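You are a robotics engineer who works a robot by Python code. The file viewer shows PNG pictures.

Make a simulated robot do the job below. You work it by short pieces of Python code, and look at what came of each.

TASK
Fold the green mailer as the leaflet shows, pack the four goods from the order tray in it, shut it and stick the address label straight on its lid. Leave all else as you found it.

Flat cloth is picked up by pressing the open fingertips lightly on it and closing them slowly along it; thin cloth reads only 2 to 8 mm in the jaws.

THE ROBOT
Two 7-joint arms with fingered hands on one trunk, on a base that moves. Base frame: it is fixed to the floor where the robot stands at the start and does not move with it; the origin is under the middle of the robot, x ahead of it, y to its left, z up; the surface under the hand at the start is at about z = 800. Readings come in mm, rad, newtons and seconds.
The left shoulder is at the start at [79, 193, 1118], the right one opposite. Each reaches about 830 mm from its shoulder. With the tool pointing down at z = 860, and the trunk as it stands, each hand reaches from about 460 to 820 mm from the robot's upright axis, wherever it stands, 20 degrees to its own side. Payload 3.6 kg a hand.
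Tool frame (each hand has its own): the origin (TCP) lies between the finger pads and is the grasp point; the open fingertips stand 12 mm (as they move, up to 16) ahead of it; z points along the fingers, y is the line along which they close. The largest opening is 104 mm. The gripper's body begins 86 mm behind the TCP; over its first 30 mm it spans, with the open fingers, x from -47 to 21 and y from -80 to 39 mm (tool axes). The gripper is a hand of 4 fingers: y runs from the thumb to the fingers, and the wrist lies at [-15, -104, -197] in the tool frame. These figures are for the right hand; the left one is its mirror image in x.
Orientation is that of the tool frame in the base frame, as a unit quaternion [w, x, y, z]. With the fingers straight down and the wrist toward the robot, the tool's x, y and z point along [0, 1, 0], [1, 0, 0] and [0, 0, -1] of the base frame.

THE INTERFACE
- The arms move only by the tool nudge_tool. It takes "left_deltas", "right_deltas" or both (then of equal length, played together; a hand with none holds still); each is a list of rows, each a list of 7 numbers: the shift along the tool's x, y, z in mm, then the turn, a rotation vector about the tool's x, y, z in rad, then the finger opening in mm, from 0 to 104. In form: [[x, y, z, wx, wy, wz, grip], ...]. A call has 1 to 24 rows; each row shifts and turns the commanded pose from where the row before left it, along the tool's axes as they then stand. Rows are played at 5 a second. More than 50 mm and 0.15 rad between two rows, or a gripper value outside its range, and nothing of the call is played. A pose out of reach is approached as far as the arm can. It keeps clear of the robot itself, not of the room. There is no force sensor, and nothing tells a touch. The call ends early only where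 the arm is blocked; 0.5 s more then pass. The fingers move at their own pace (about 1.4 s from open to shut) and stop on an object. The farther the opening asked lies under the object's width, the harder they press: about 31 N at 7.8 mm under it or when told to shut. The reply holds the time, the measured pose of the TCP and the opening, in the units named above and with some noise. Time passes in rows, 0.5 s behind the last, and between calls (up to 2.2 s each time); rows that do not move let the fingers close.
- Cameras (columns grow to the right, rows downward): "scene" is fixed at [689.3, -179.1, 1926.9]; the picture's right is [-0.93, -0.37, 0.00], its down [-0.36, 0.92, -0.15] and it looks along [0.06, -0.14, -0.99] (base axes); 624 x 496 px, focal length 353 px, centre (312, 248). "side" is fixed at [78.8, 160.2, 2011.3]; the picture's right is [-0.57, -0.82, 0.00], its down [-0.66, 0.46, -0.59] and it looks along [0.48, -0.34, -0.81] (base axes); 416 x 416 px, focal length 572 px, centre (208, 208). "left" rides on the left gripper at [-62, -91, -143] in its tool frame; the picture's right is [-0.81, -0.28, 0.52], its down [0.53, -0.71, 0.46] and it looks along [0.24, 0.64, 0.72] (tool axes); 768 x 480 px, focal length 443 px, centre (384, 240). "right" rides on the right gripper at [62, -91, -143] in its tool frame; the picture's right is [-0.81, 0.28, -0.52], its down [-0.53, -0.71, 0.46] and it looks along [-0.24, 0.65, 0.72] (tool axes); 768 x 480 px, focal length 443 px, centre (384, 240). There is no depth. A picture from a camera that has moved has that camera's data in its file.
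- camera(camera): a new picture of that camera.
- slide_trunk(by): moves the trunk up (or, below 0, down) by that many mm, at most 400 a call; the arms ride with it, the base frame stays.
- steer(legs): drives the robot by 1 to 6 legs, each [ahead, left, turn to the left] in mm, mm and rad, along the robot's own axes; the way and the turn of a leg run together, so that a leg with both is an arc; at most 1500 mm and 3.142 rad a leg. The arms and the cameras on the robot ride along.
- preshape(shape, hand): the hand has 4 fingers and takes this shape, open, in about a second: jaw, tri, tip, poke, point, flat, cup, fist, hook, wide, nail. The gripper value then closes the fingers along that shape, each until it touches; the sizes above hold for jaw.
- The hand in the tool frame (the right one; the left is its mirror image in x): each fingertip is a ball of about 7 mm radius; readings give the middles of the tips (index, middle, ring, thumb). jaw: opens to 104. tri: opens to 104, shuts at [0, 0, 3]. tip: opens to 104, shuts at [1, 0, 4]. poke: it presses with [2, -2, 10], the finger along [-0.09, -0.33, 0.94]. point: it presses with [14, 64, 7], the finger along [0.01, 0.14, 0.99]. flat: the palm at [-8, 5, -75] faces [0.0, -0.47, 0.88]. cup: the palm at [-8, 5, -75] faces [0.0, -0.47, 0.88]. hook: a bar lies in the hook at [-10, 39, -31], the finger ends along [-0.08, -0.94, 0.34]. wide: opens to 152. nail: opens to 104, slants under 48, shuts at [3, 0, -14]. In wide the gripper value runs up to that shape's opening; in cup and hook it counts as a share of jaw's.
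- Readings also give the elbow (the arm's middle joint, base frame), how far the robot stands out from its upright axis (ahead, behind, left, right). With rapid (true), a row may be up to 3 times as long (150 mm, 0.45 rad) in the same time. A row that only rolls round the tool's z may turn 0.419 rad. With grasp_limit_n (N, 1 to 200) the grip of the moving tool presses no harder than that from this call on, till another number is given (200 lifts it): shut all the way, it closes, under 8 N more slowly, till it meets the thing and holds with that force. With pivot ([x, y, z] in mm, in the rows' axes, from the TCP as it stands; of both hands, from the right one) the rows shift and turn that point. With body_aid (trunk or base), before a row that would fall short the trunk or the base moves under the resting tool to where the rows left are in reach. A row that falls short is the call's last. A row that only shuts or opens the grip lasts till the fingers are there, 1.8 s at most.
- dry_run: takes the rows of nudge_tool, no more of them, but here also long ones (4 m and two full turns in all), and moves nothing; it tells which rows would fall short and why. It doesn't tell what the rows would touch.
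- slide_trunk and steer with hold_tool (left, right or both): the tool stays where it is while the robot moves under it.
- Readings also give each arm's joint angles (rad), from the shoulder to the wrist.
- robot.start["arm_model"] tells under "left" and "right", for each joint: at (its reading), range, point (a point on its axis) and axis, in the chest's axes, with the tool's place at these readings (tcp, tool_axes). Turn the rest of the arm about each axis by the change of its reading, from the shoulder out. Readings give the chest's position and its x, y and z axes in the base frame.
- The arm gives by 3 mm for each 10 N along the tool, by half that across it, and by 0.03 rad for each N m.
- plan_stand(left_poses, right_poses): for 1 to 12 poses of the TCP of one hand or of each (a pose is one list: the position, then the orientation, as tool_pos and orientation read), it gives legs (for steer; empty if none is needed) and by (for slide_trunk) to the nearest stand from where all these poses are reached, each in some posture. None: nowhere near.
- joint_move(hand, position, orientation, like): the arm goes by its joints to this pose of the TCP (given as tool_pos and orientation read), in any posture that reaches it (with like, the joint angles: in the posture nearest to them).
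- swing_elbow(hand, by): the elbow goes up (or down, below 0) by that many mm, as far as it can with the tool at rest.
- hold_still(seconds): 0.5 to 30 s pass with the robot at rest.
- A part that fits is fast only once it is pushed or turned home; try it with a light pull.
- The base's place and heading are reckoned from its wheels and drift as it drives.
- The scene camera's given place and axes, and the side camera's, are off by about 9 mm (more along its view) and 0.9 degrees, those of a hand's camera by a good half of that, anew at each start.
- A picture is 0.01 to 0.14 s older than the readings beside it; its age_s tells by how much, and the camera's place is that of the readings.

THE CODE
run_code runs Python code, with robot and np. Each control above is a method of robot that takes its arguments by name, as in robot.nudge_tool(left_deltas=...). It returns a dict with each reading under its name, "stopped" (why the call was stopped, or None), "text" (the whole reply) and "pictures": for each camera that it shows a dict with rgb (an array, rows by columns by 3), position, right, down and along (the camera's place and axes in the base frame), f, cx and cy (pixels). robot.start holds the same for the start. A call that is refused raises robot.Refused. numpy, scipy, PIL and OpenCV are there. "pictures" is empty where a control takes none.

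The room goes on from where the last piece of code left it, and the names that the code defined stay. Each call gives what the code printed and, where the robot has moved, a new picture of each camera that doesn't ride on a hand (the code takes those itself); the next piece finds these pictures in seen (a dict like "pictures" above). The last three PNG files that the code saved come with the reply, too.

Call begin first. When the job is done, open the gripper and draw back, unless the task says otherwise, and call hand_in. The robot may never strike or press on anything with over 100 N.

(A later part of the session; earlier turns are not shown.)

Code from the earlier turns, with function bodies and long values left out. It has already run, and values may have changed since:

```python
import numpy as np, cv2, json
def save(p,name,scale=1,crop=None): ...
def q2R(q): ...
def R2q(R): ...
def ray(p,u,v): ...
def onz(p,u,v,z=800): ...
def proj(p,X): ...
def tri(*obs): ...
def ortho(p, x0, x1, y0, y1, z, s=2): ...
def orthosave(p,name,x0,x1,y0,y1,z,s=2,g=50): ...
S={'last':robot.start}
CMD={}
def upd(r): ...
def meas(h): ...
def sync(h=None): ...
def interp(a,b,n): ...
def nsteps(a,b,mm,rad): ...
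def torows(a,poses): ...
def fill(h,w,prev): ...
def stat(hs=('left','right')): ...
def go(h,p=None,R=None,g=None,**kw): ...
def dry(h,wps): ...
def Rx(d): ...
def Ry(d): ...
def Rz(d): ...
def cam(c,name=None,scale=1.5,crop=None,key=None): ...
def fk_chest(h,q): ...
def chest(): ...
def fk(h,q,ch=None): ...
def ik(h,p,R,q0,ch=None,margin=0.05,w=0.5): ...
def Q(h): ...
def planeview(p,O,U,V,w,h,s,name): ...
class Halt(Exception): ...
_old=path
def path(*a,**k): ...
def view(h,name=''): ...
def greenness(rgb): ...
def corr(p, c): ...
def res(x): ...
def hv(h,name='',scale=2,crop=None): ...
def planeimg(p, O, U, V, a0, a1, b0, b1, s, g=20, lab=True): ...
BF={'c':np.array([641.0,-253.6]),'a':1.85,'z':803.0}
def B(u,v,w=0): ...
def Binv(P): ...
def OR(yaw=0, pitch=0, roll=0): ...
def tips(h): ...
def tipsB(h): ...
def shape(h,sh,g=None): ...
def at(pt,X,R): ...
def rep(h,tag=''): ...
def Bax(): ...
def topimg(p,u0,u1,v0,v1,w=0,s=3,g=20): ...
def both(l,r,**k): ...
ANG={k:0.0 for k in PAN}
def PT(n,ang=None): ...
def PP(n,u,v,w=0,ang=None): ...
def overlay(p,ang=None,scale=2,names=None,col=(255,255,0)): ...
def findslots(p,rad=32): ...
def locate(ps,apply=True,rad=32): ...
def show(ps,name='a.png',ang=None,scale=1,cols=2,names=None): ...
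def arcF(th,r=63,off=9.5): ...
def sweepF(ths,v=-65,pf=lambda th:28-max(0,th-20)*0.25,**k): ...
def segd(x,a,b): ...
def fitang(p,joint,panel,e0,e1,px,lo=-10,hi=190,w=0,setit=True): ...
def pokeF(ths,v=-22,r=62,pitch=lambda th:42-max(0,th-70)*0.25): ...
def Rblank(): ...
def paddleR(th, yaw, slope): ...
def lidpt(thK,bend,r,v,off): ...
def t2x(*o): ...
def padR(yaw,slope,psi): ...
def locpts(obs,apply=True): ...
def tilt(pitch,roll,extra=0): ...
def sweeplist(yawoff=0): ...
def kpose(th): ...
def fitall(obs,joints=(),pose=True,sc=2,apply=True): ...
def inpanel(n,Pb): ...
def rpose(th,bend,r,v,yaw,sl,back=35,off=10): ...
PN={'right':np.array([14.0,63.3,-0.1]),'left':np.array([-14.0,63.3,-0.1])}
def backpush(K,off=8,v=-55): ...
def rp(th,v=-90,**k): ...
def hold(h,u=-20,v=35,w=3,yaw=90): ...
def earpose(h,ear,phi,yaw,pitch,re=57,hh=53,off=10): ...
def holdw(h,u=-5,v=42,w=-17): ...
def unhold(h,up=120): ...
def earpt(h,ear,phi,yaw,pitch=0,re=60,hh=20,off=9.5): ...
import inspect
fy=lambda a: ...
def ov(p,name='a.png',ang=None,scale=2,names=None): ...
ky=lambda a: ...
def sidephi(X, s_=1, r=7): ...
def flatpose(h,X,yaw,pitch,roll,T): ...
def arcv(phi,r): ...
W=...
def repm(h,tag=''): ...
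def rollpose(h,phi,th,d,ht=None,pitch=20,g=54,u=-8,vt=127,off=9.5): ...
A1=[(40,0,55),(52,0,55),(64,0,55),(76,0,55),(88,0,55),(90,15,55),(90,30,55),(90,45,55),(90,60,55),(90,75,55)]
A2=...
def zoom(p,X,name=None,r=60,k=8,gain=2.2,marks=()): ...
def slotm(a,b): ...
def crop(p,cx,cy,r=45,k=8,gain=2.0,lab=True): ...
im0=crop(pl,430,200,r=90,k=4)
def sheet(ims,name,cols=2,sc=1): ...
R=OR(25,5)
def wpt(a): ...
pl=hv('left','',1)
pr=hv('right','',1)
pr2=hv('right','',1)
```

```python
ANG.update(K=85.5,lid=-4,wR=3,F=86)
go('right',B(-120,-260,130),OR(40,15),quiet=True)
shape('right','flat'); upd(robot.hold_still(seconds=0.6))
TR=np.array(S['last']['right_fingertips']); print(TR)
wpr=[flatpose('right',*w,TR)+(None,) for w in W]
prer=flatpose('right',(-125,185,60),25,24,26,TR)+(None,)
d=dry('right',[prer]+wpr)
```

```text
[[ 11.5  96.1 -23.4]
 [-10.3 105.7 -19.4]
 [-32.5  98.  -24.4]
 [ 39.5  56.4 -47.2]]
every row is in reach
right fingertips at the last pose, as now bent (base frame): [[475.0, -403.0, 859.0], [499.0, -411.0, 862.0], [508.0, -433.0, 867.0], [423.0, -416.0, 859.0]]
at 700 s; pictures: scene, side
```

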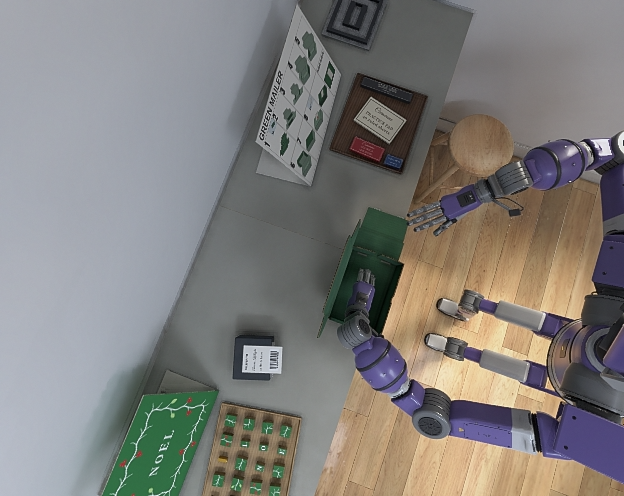

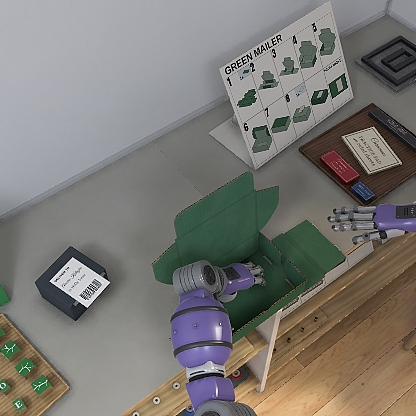

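```python
path(Rr=[prer,flatpose('right',(-115,172,0),25,24,26,TR)+(None,)],quiet=True); stat(['right'])
path(Rr=wpr[:1],quiet=True); path(Rr=wpr[1:2],mm=8,quiet=True); repm('right')
path(Rr=wpr[2:5],mm=8,quiet=True); repm('right'); rep('left')
pl=hv('left','',1); pr=hv('right','',1); show([pl,pr],ang=dict(ANG,SR=28))
```

```text
right pos [ 356.2 -496.3  744.1] err [ 1.2 -0.1  0.2] rot err [-0.002 -0.     0.001] w 0.0 flat elbow [60.5, -777.9, 976.3] q [0.714, 1.141, -1.126, 2.309, -0.613, -0.894, 1.054]
 r err [ 1.1 -2.9 -1.6] [-0.002 -0.     0.001] tips [[-85.0, -162.0, -38.0], [-67.0, -175.0, -27.0], [-68.0, -196.0, -17.0], [-138.0, -156.0, -45.0]] w 0.0
 r err [ 0.9 -2.5 -0.5] [-0.005 -0.     0.004] tips [[-85.0, -163.0, 7.0], [-67.0, -176.0, 16.0], [-67.0, -197.0, 29.0], [-139.0, -158.0, -1.0]] w 0.0
 l err [ 2.  -2.  10.1] [-0.024 -0.01  -0.001] idx [ -4.3 -56.6   7.9] thumb [ 2.2 86.6  5.1] w 127.6
at 707 s; pictures: scene, side, a.png
```

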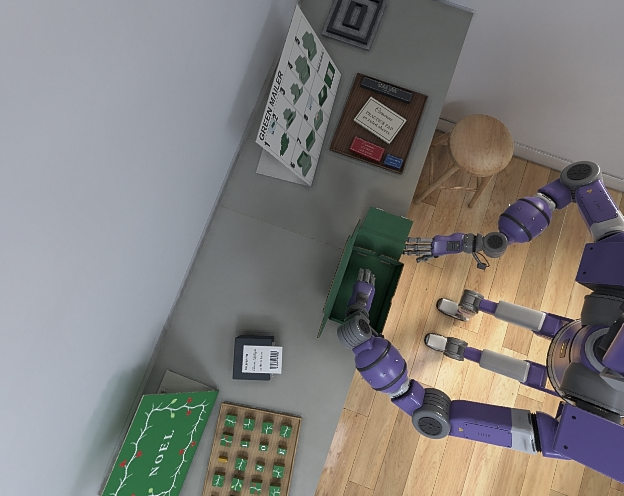

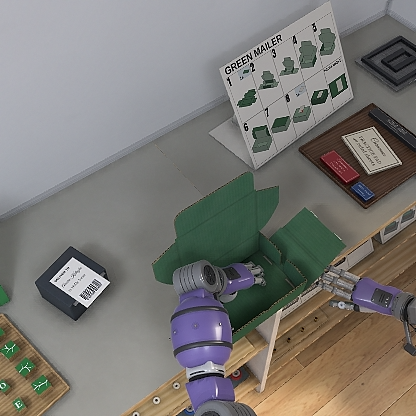

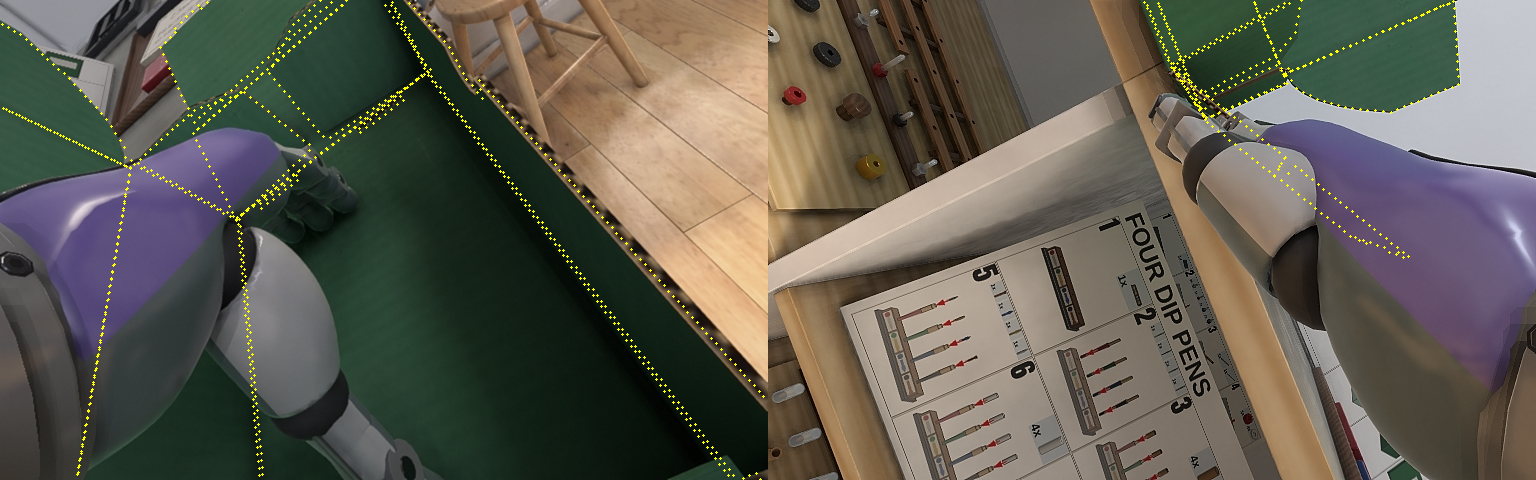

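```python
wpr=[(p+[0,1.5,2.5],R,g) for p,R,g in wpr]
path(Rr=wpr[4:7],mm=7,quiet=True); repm('right')
path(Rr=wpr[7:10],mm=10,quiet=True); repm('right'); rep('left')
path(Rr=wpr[10:],mm=10,quiet=True); repm('right'); rep('left')
pl=hv('left','',1); pr=hv('right','',1); show([pl,pr],ang=dict(ANG,SR=81))
```

```text
r err [ 1.2 -2.5 -0.9] [-0.001 -0.002  0.002] tips [[-59.0, -164.0, 13.0], [-40.0, -176.0, 25.0], [-41.0, -198.0, 35.0], [-112.0, -159.0, 5.0]] w 0.0
 r err [ 1.8 -2.3 -1.3] [-0.004 -0.001 -0.002] tips [[-62.0, -157.0, 36.0], [-39.0, -165.0, 48.0], [-36.0, -188.0, 54.0], [-115.0, -157.0, 35.0]] w 96.0
 l err [ 3.6 -1.7  9.5] [-0.02  -0.01   0.009] idx [ -1.9 -56.5   7. ] thumb [ 2.6 85.   6.5] w 128.2
 r err [ 1.3 -1.5  0.9] [-0.002 -0.001 -0.005] tips [[-63.0, -135.0, 63.0], [-40.0, -145.0, 63.0], [-32.0, -166.0, 67.0], [-116.0, -147.0, 60.0]] w 0.2
 l err [ 3.6 -1.9  9.7] [-0.024 -0.01   0.011] idx [ -1.8 -56.7   7.5] thumb [ 2.5 84.8  6.4] w 127.6
at 711 s; pictures: scene, side, a.png
```

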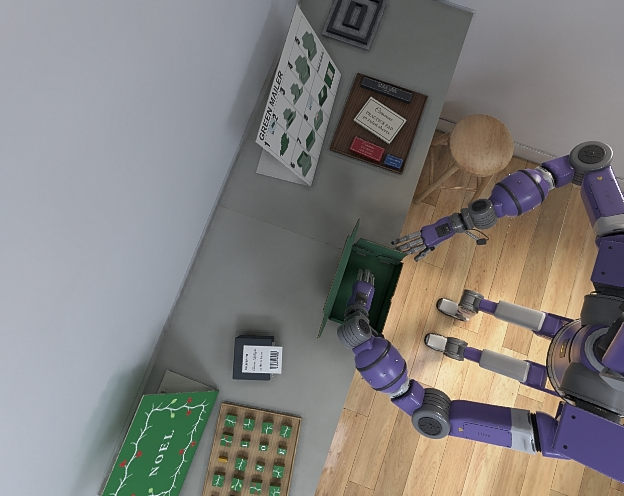

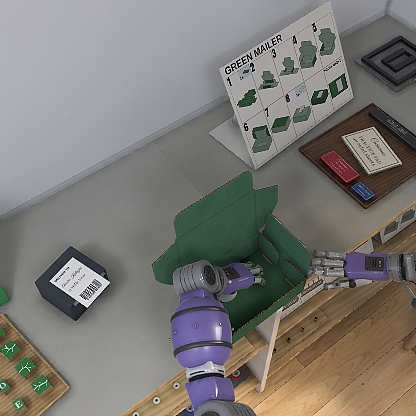

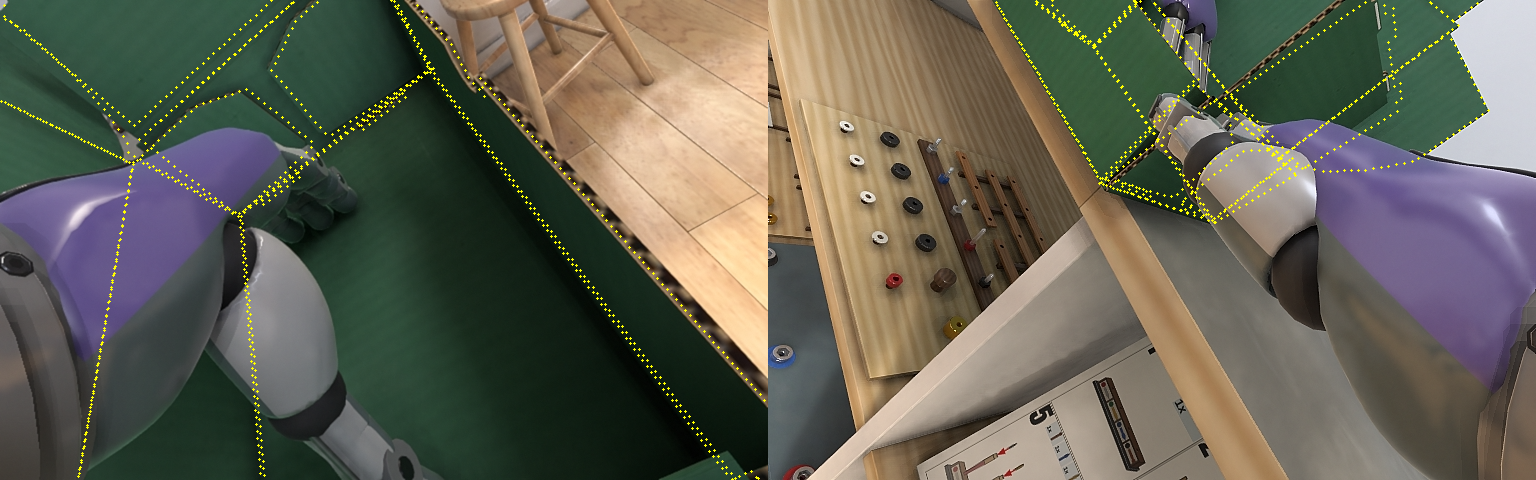

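```python
path(Rr=[flatpose('right',(-42,139,60),45,24,8,TR)+(None,)],mm=5,quiet=True); repm('right')
path(Rr=[flatpose('right',(-42,)+arcv(a,62),45,24,8,TR)+(None,) for a in (60,48,36,28)]+[flatpose('right',(-50,205,27),45,20,8,TR)+(None,),flatpose('right',(-60,270,50),45,10,0,TR)+(None,),flatpose('right',(-40,290,150),55,0,0,TR)+(None,)],mm=20,quiet=True)
shape('right','jaw',54)
go('right',B(-40,-260,190),OR(60,10),quiet=True)
go('left',B(0,16,30),mm=10,quiet=True,tol=15); go('left',g=70,quiet=True)
upd(robot.steer(legs=[[50,0,0]],hold_tool='both')); print(S['last']['stopped']); sync('left'); sync('right')
go('left',B(0,50,30),OR(-90,0),70,quiet=True)
ANG['SR']=58
pr=hv('right','',1); ov(pr,'a.png'); pl=hv('left','',1); ov(pl,'b.png')
```

```text
r err [ 2.9 -2.   0.9] [ 0.004 -0.002 -0.009] tips [[-62.0, -133.0, 63.0], [-38.0, -142.0, 61.0], [-30.0, -163.0, 65.0], [-114.0, -146.0, 59.0]] w 0.2
None
at 726 s; pictures: scene, side, a.png, b.png
```

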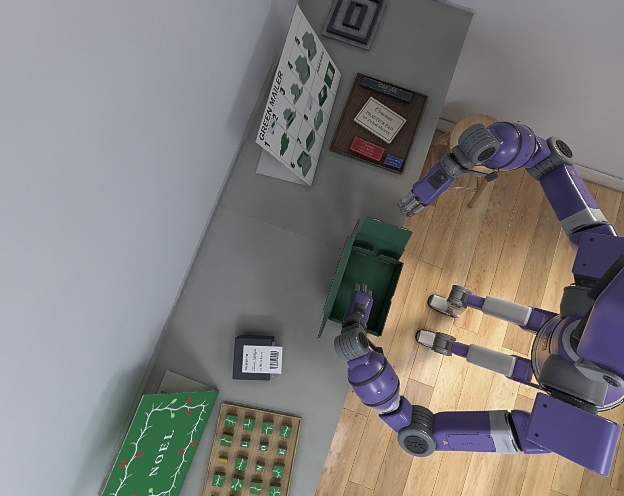

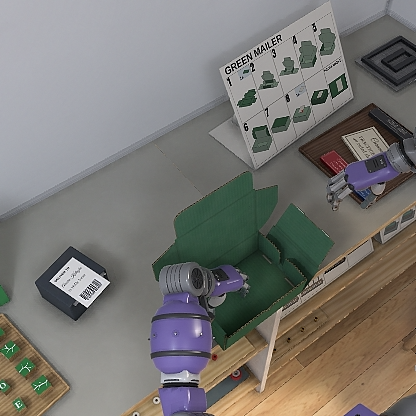

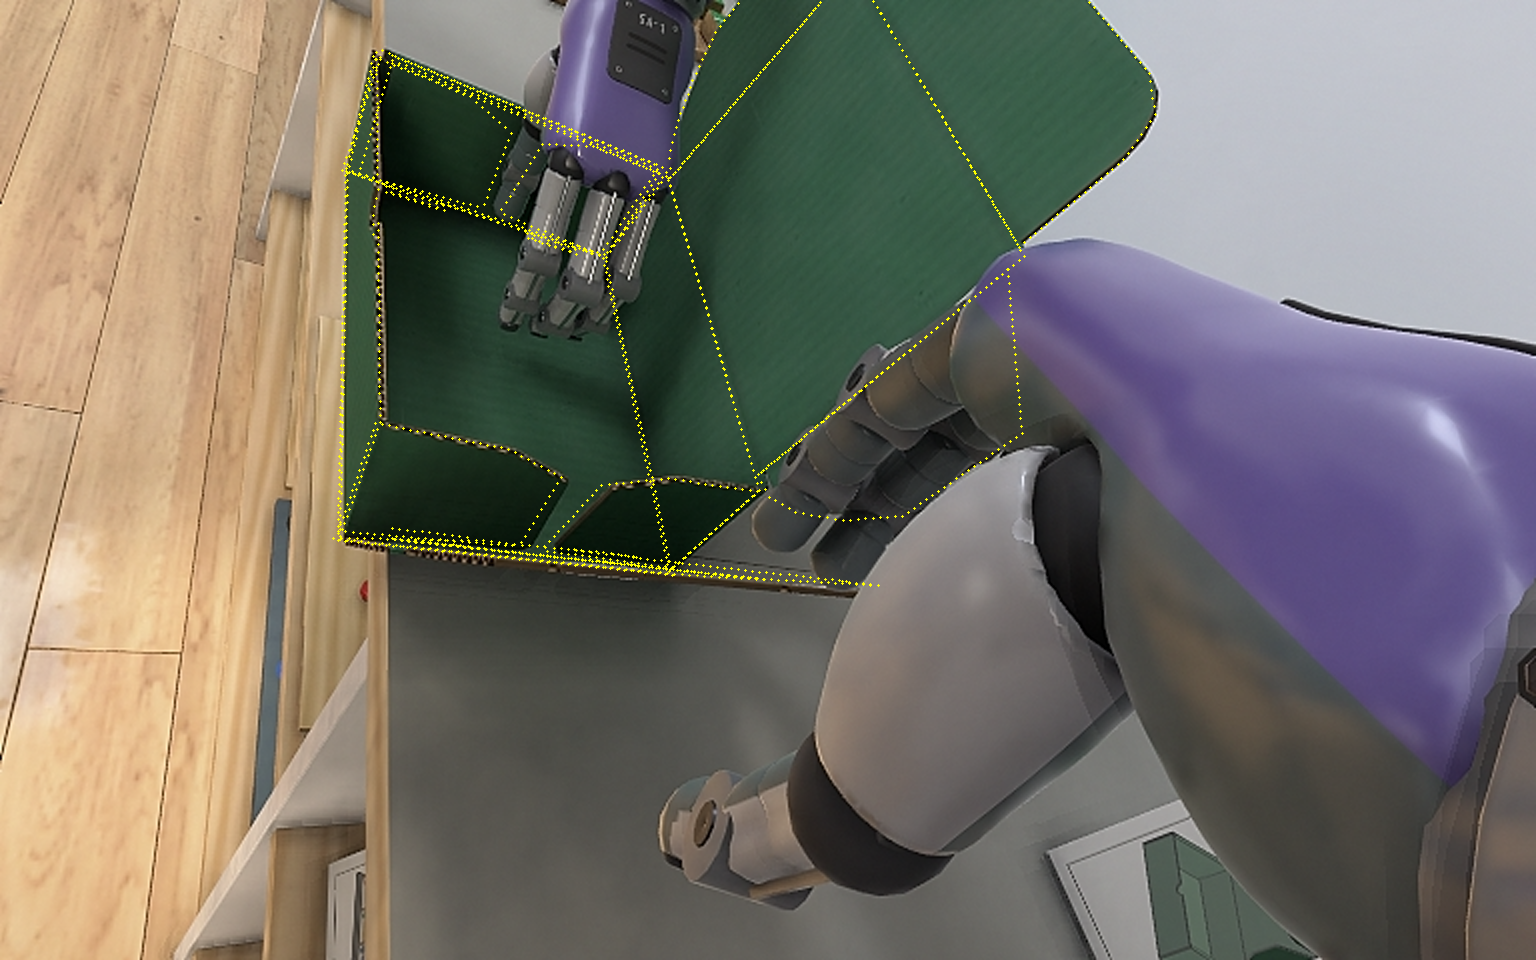

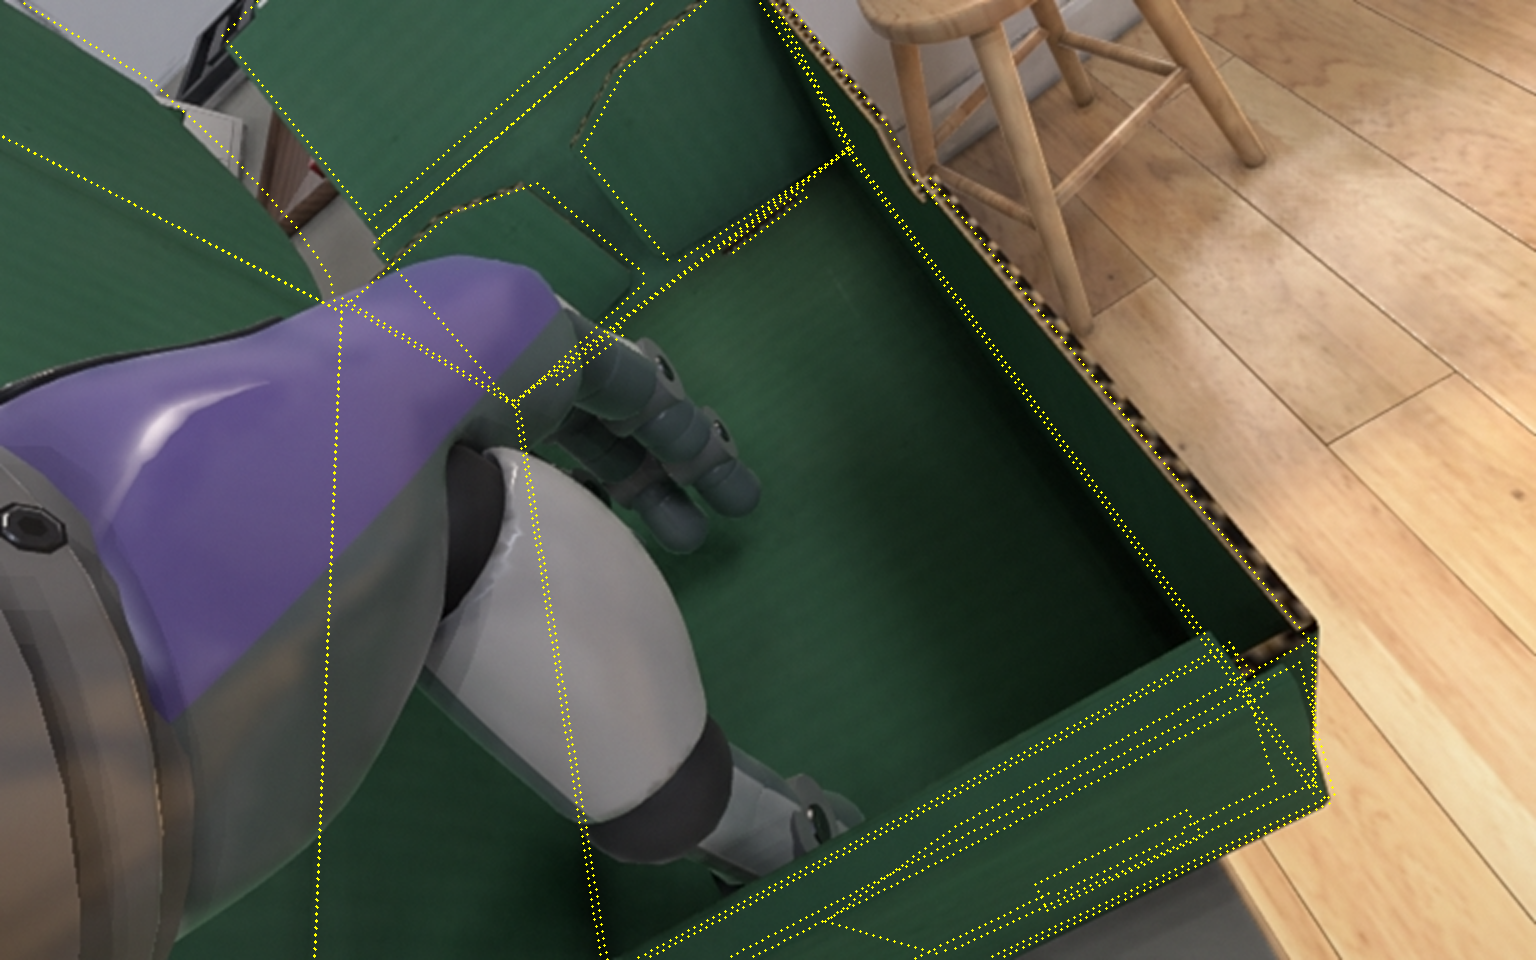

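```python
BF['c']=BF['c']+[1,-0.5]
go('left',B(0,50,18),mm=20,quiet=True)
go('left',B(0,50,-2),mm=3,quiet=True,tol=17); rep('left')
P1=[rollpose('right',*a) for a in A1]; P2=[rollpose('right',*a) for a in A2]
go('right',P1[0][0]+[0,-10,100],P1[0][1],quiet=True)
go('right',*P1[0][:3],quiet=True); repm('right')
path(Rr=[x[:3] for x in P1[1:5]],mm=14,quiet=True); repm('right'); rep('left')
path(Rr=[x[:3] for x in P1[5:9]],mm=10,quiet=True); repm('right'); rep('left')
NM=['base','SR','DR','IR','F']
pl=hv('left','',1); pr=hv('right','',1); an=dict(ANG,SR=90,DR=30,IR=30); ims=[overlay(p,an,1,NM) for p in (pl,pr)]
path(Rr=[x[:3] for x in P1[9:]+P2[:1]],mm=8,quiet=True); repm('right'); rep('left')
pl=hv('left','',1); pr=hv('right','',1); an=dict(ANG,SR=90,DR=45,IR=45); ims+=[overlay(p,an,1,NM) for p in (pl,pr)]
sheet(ims,'a.png',2,1)
```

```text
l err [ 1.9 -2.1 12.8] [-0.006 -0.008 -0.001] idx [-3.7  5.7  6.5] thumb [ 2.  91.5  7.4] w 70.7
 r err [-3.2 -0.   0.6] [ 0.003  0.001 -0.003] tips [[-17.0, -227.0, 81.0], [0.0, -227.0, 81.0], [16.0, -228.0, 84.0], [-11.0, -291.0, 58.0]] w 53.8
 r err [-1.4 -1.5  0.5] [ 0.001  0.003 -0.002] tips [[-15.0, -132.0, 135.0], [2.0, -132.0, 136.0], [18.0, -133.0, 139.0], [-9.0, -197.0, 113.0]] w 53.9
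 l err [ 3.7 -2.1 11.9] [-0.012 -0.008  0.001] idx [-2.3  6.8  6.6] thumb [ 2.1 91.3  7.9] w 66.6
 r err [-1.4  0.5  1.4] [ 0.005  0.003 -0.   ] tips [[-15.0, -70.0, 116.0], [2.0, -70.0, 116.0], [18.0, -71.0, 119.0], [-9.0, -135.0, 93.0]] w 54.2
 l err [ 3.7 -2.1 11.9] [-0.012 -0.008  0.003] idx [-2.2  6.7  6.6] thumb [ 2.  91.3  7.9] w 66.6
 r err [-0.5  0.6 -0.7] [ 0.006 -0.001 -0.003] tips [[-14.0, -56.0, 86.0], [3.0, -57.0, 86.0], [18.0, -58.0, 90.0], [-8.0, -127.0, 60.0]] w 59.3
 l err [ 3.7 -2.1 11.9] [-0.012 -0.008  0.003] idx [-2.2  6.7  6.6] thumb [ 2.  91.3  7.9] w 66.6
at 739 s; pictures: scene, side, a.png
```

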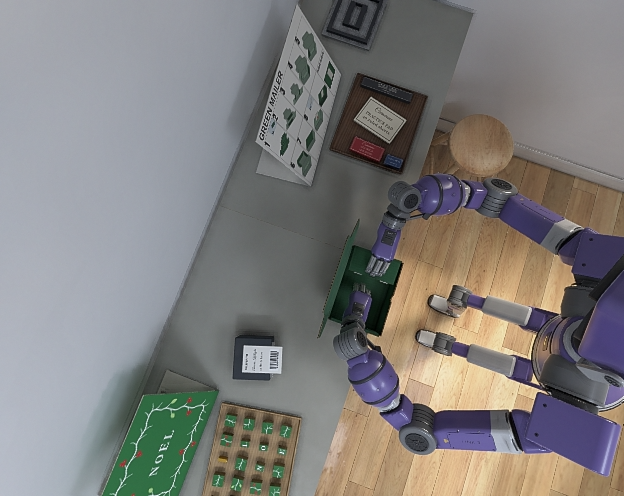

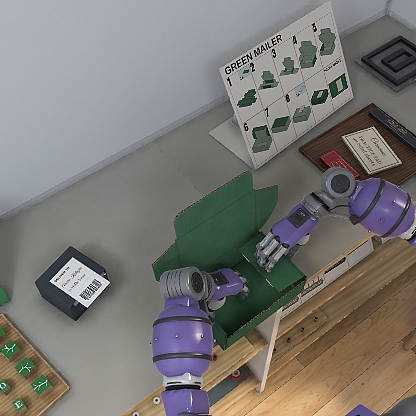

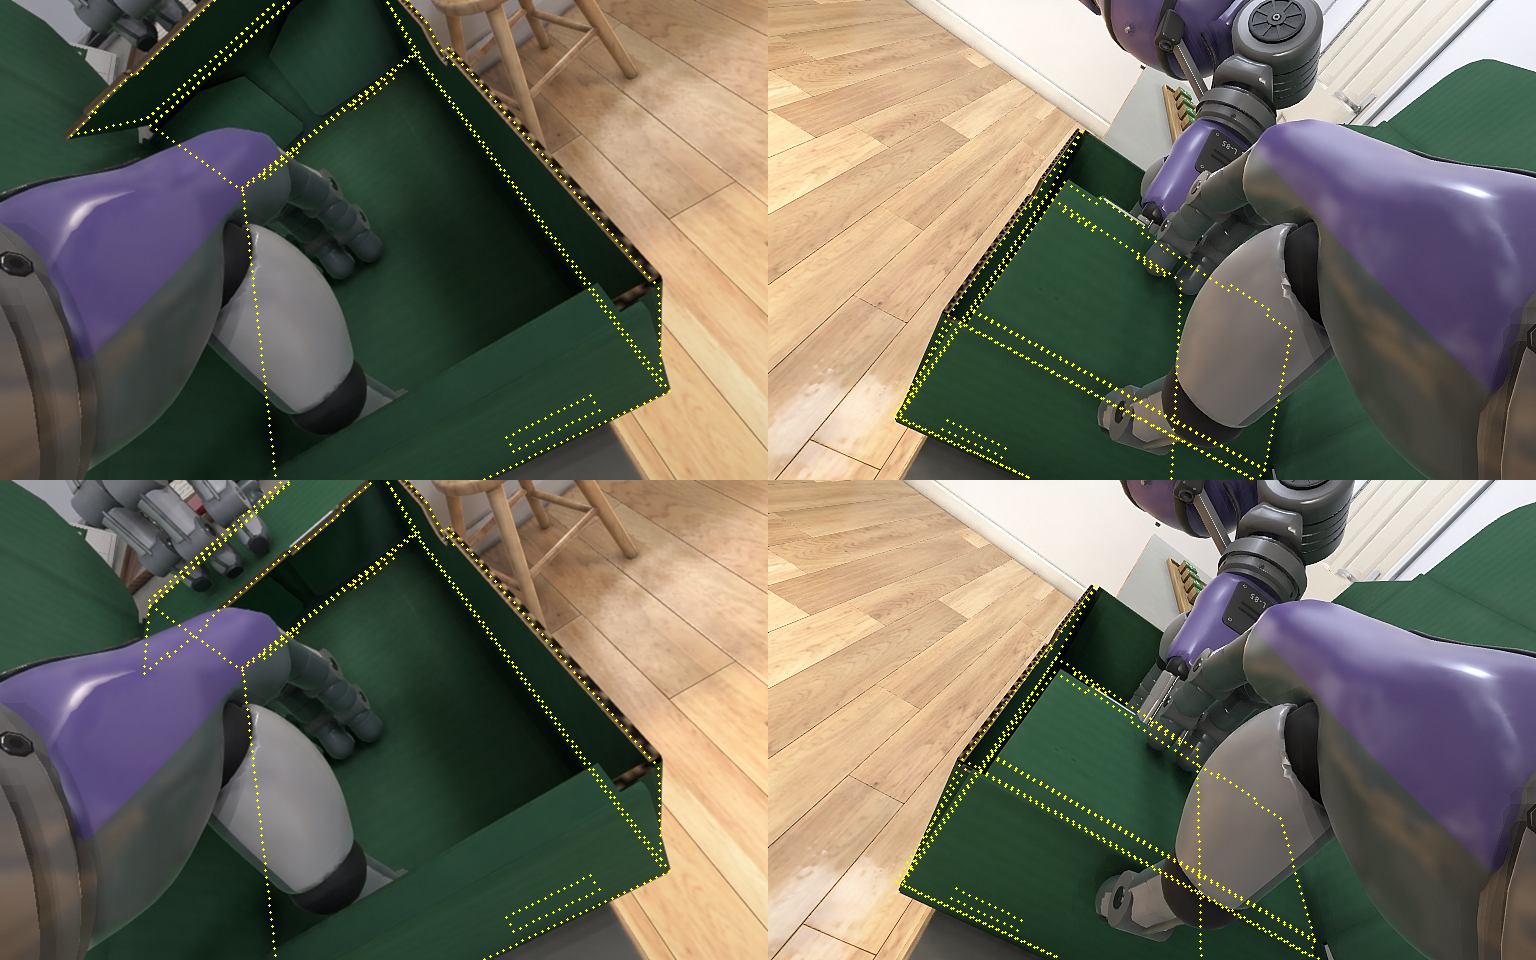

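```python
path(Rr=[x[:3] for x in P2[1:3]],mm=8,quiet=True); repm('right')
path(Rr=[x[:3] for x in P2[3:5]],mm=6,quiet=True); repm('right'); rep('left')
path(Rr=[x[:3] for x in P2[5:7]],mm=5,quiet=True); repm('right'); rep('left')
x=rollpose('right',90,180,45,30,vt=128); print(x[3])
go('right',x[0],x[1],12,mm=4,quiet=True); repm('right')
go('right',g=0,quiet=True,grasp_limit_n=20); repm('right')
pl=hv('left','',1); im0=zoom(pl,B(-40.4,-111.4,0),r=45,gain=3)
go('left',B(0,50,30),mm=8,quiet=True,tol=17); repm('right')
go('left',B(-30,45,150),OR(-75,0),quiet=True)
shape('left','point',0)
an=dict(ANG,SR=90,DR=90,IR=90)
pl=hv('left','',1); pr=hv('right','',1); ov(pl,'a.png',an); ov(pr,'b.png',an)
sheet([im0,zoom(pl,B(-40.4,-111.4,0),r=45,gain=3)],'c.png')
```

```text
r err [-0.3 -2.3  0.8] [-0.001  0.002 -0.001] tips [[-14.0, -72.0, 58.0], [2.0, -69.0, 59.0], [19.0, -72.0, 62.0], [-9.0, -125.0, 60.0]] w 39.4
 r err [-2.7 -0.9 -0. ] [ 0.001 -0.001 -0.003] tips [[-17.0, -80.0, 38.0], [1.0, -78.0, 38.0], [16.0, -82.0, 41.0], [-11.0, -126.0, 51.0]] w 37.2
 l err [ 3.7 -2.1 11.9] [-0.012 -0.008  0.003] idx [-1.9  6.9  6.1] thumb [ 2.  91.3  7.9] w 66.6
 r err [-0.9  1.6  4.9] [ 0.006 -0.     0.003] tips [[-15.0, -94.0, 35.0], [1.0, -92.0, 34.0], [18.0, -93.0, 37.0], [-10.0, -125.0, 47.0]] w 24.9
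 l err [ 3.6 -2.  11.9] [-0.012 -0.008  0.003] idx [-2.   7.   6.1] thumb [ 1.9 91.4  7.9] w 66.6
(np.float64(102.3), np.float64(27.8), np.float64(-4.9), np.float64(10.8))
STOPPED None
right pos [ 529.7 -376.5  844.5] err [-1.5  1.9  8.4] rot err [ 0.007 -0.004  0.005] w 19.4 jaw elbow [323.7, -632.3, 983.1] q [1.532, 0.489, -0.888, 1.464, 1.436, -1.478, -0.853]
Traceback (most recent call last):
  File "code137", line 5, in <module>
    go('right',x[0],x[1],12,mm=4,quiet=True); repm('right')
    ~~^^^^^^^^^^^^^^^^^^^^^^^^^^^^^^^^^^^^^^
  File "code3", line 61, in go
    return path(**{('L' if h=='left' else 'Rr'):[(p,R,g)]},**kw)
  File "code10", line 8, in path
    with contextlib.redirect_stdout(buf): return _old(*a,**k)
                                                 ~~~~^^^^^^^^
  File "code9", line 33, in path
    raise Halt('off the plan')
Halt: off the plan
at 744 s; pictures: scene, side
```

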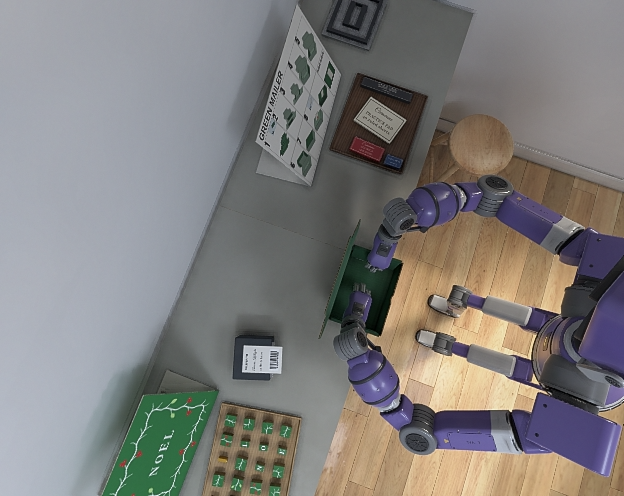

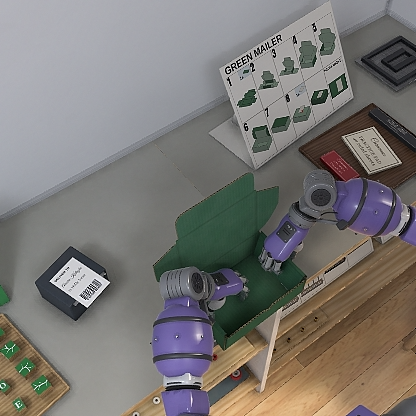

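```python
CMD['right']=[x[0].copy(),x[1].copy(),12]
go('right',x[0]+[0,0,5],mm=3,quiet=True,tol=12); repm('right')
pl=hv('left','',1); pr=hv('right','',1); an=dict(ANG,SR=90,DR=90,IR=90)
sheet([overlay(pl,an,1,NM),overlay(pr,an,1,NM),zoom(pl,B(-40.4,-111.4,0),r=45,gain=3)],'a.png')
```

```text
 r err [-1.1 -1.4 -0.9] [-0.001 -0.     0.003] tips [[-15.0, -106.0, 33.0], [2.0, -104.0, 33.0], [17.0, -103.0, 36.0], [-10.0, -127.0, 36.0]] w 13.1
at 746 s; pictures: scene, side, a.png
```

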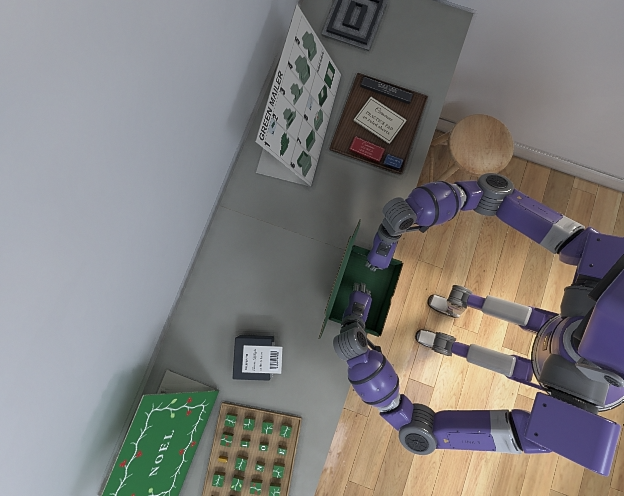

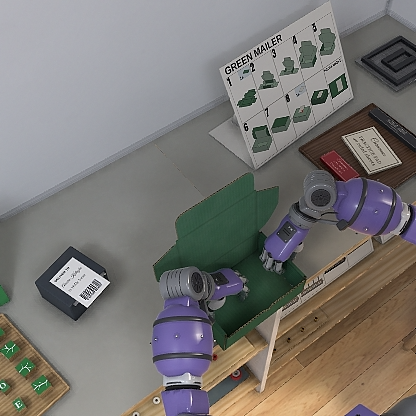

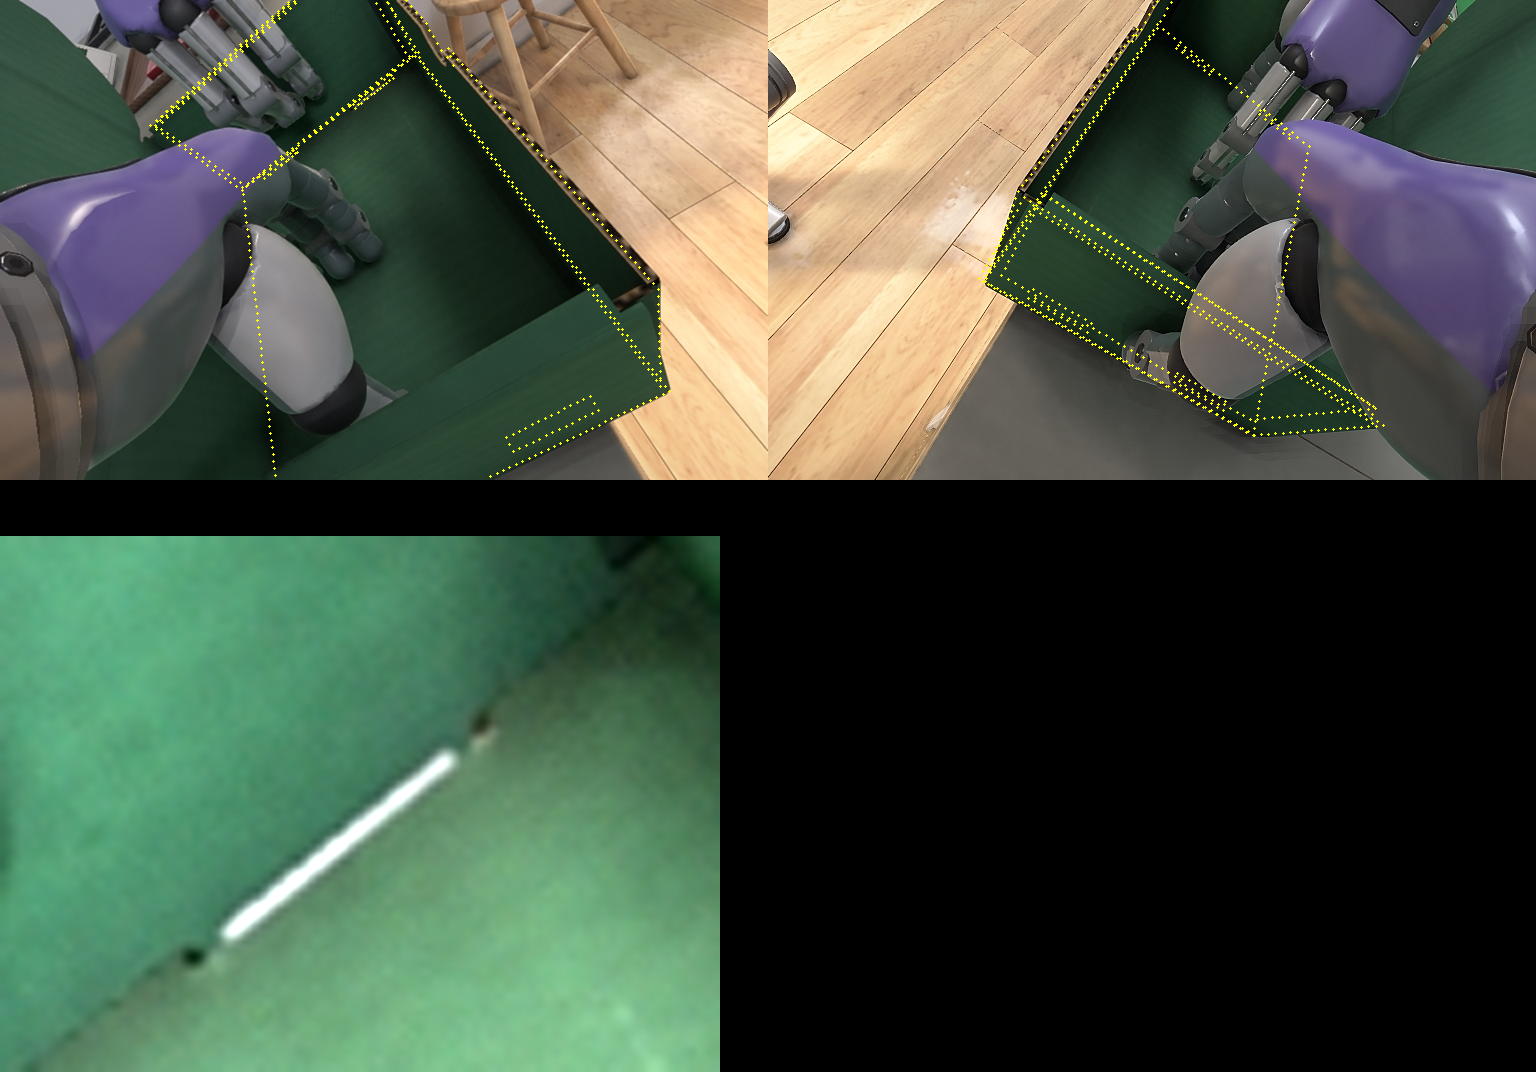

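```python
src=inspect.getsource(_old).replace("            for h in W: sync(h)\n","            if r['stopped'] or any('short' in l for l in extra):\n                for h in W: sync(h)\n").replace('def path(','def _old(')
exec(src)
go('right',g=0,quiet=True,grasp_limit_n=20); repm('right')
go('left',B(0,50,30),mm=8,quiet=True,tol=17); repm('right')
go('left',B(-30,45,150),OR(-75,0),quiet=True)
shape('left','point',0)
an=dict(ANG,SR=90,DR=90,IR=90)
pl=hv('left','',1); pr=hv('right','',1); 
c1=proj(pl,B(-70,-112,76)); c2=proj(pr,B(-70,-112,76))
sheet([overlay(pl,an,1,NM),overlay(pr,an,1,NM),crop(pl,*c1),crop(pr,*c2)],'a.png')
```

```text
r err [-1.1 -1.5 -0.6] [-0.001  0.002  0.003] tips [[-16.0, -107.0, 34.0], [1.0, -105.0, 33.0], [18.0, -105.0, 38.0], [-9.0, -127.0, 36.0]] w 8.7
 r err [0.1 1.6 1.8] [0.001 0.004 0.002] tips [[-15.0, -104.0, 37.0], [4.0, -101.0, 36.0], [19.0, -102.0, 40.0], [-8.0, -122.0, 39.0]] w 8.4
at 751 s; pictures: scene, side, a.png
```

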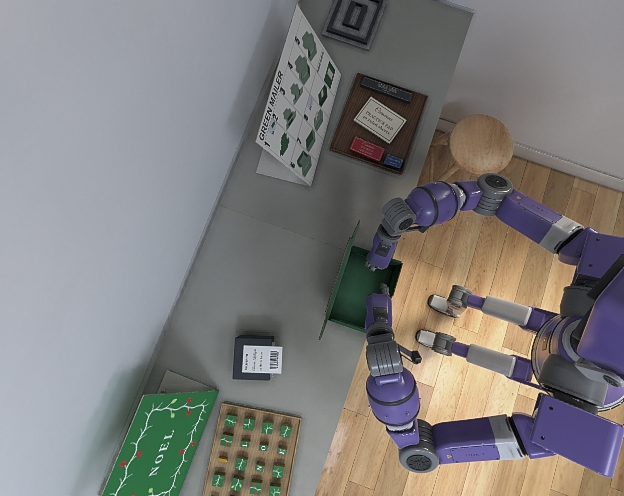

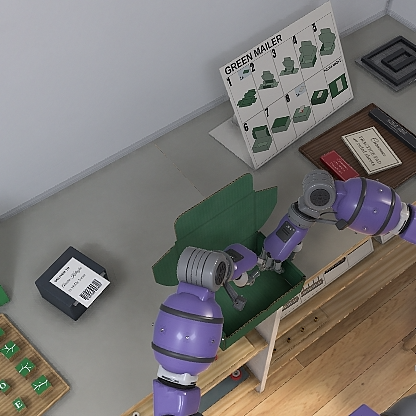

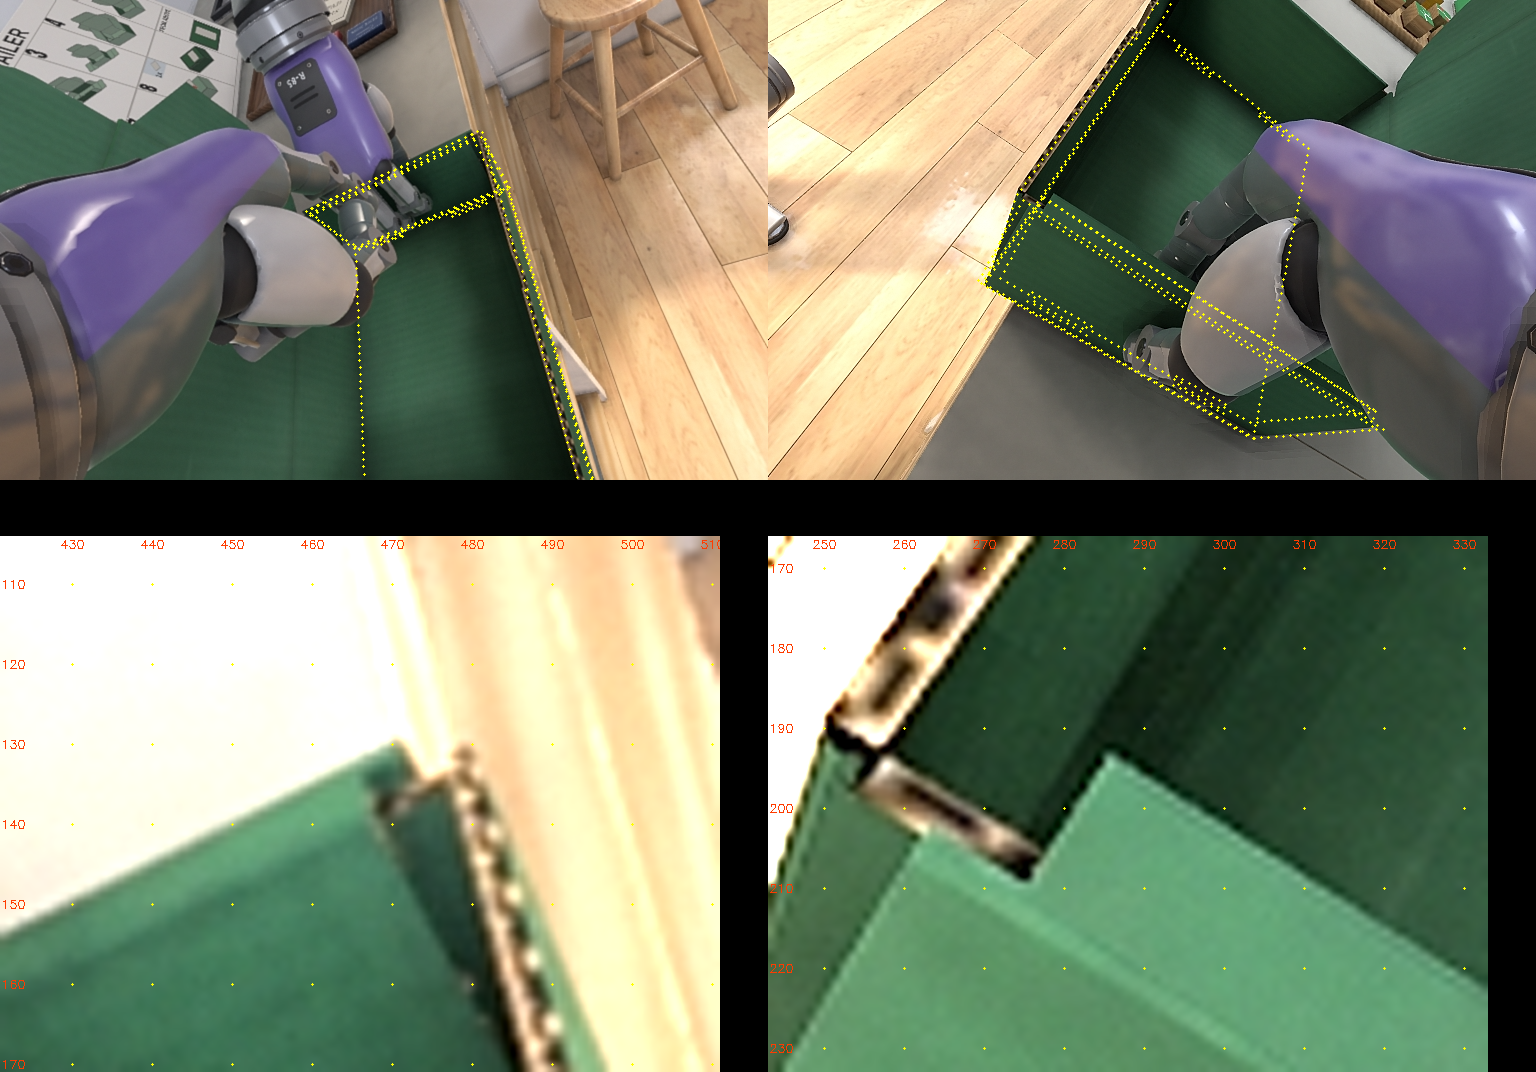

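```python
X,e=tri((pr,285.5,193),(pl,467,137)); print(Binv(X).round(1),e)
E=[Binv(onz(pr,*px,803+76)) for px in [(285.5,193),(333,223)]]; print(np.round(E,1))
vp=E[1][1]-2.7; print(vp, S['last']['left_fingertips'][0])
R=OR(-30,0)
go('left',at(PN['left'],B(-70,-70,130),R),R,quiet=True)
go('left',at(PN['left'],B(-50,vp,96),R),R,mm=15,quiet=True); rep('left')
pr=hv('right','',1); ims=[crop(pr,330,200,r=90,k=4)]
e=B(-50,vp,96)-tips('left')[0]; off=np.r_[e[:2],0]; print(e)
go('left',at(PN['left'],B(-50,vp,83),R)+off,R,mm=4,quiet=True,tol=14); rep('left')
pr=hv('right','',1); ims.append(crop(pr,330,200,r=90,k=4))
sheet(ims,'a.png',2,1)
```

```text
[ -71.2 -111.3   77.6] [array([2. , 0.9]), array([ 0.8, -0.4])]
[[ -71.9 -110.3   76. ]
 [ -54.7 -110.    76. ]]
-112.7258089245046 [-14.0, 62.9, 0.4]
 l err [ 0.9 -0.4 -1.4] [-0.    -0.     0.005] idx [ -49.3 -112.8   94.1] thumb [ -78.7 -101.   121.2] w 0.0
[-0.744  0.005  1.9  ]
 l err [ 0.4 -0.6 -1.1] [-0.    -0.     0.005] idx [ -50.5 -112.8   81.4] thumb [ -79.9 -101.1  108.5] w 0.0
at 756 s; pictures: scene, side, a.png
```

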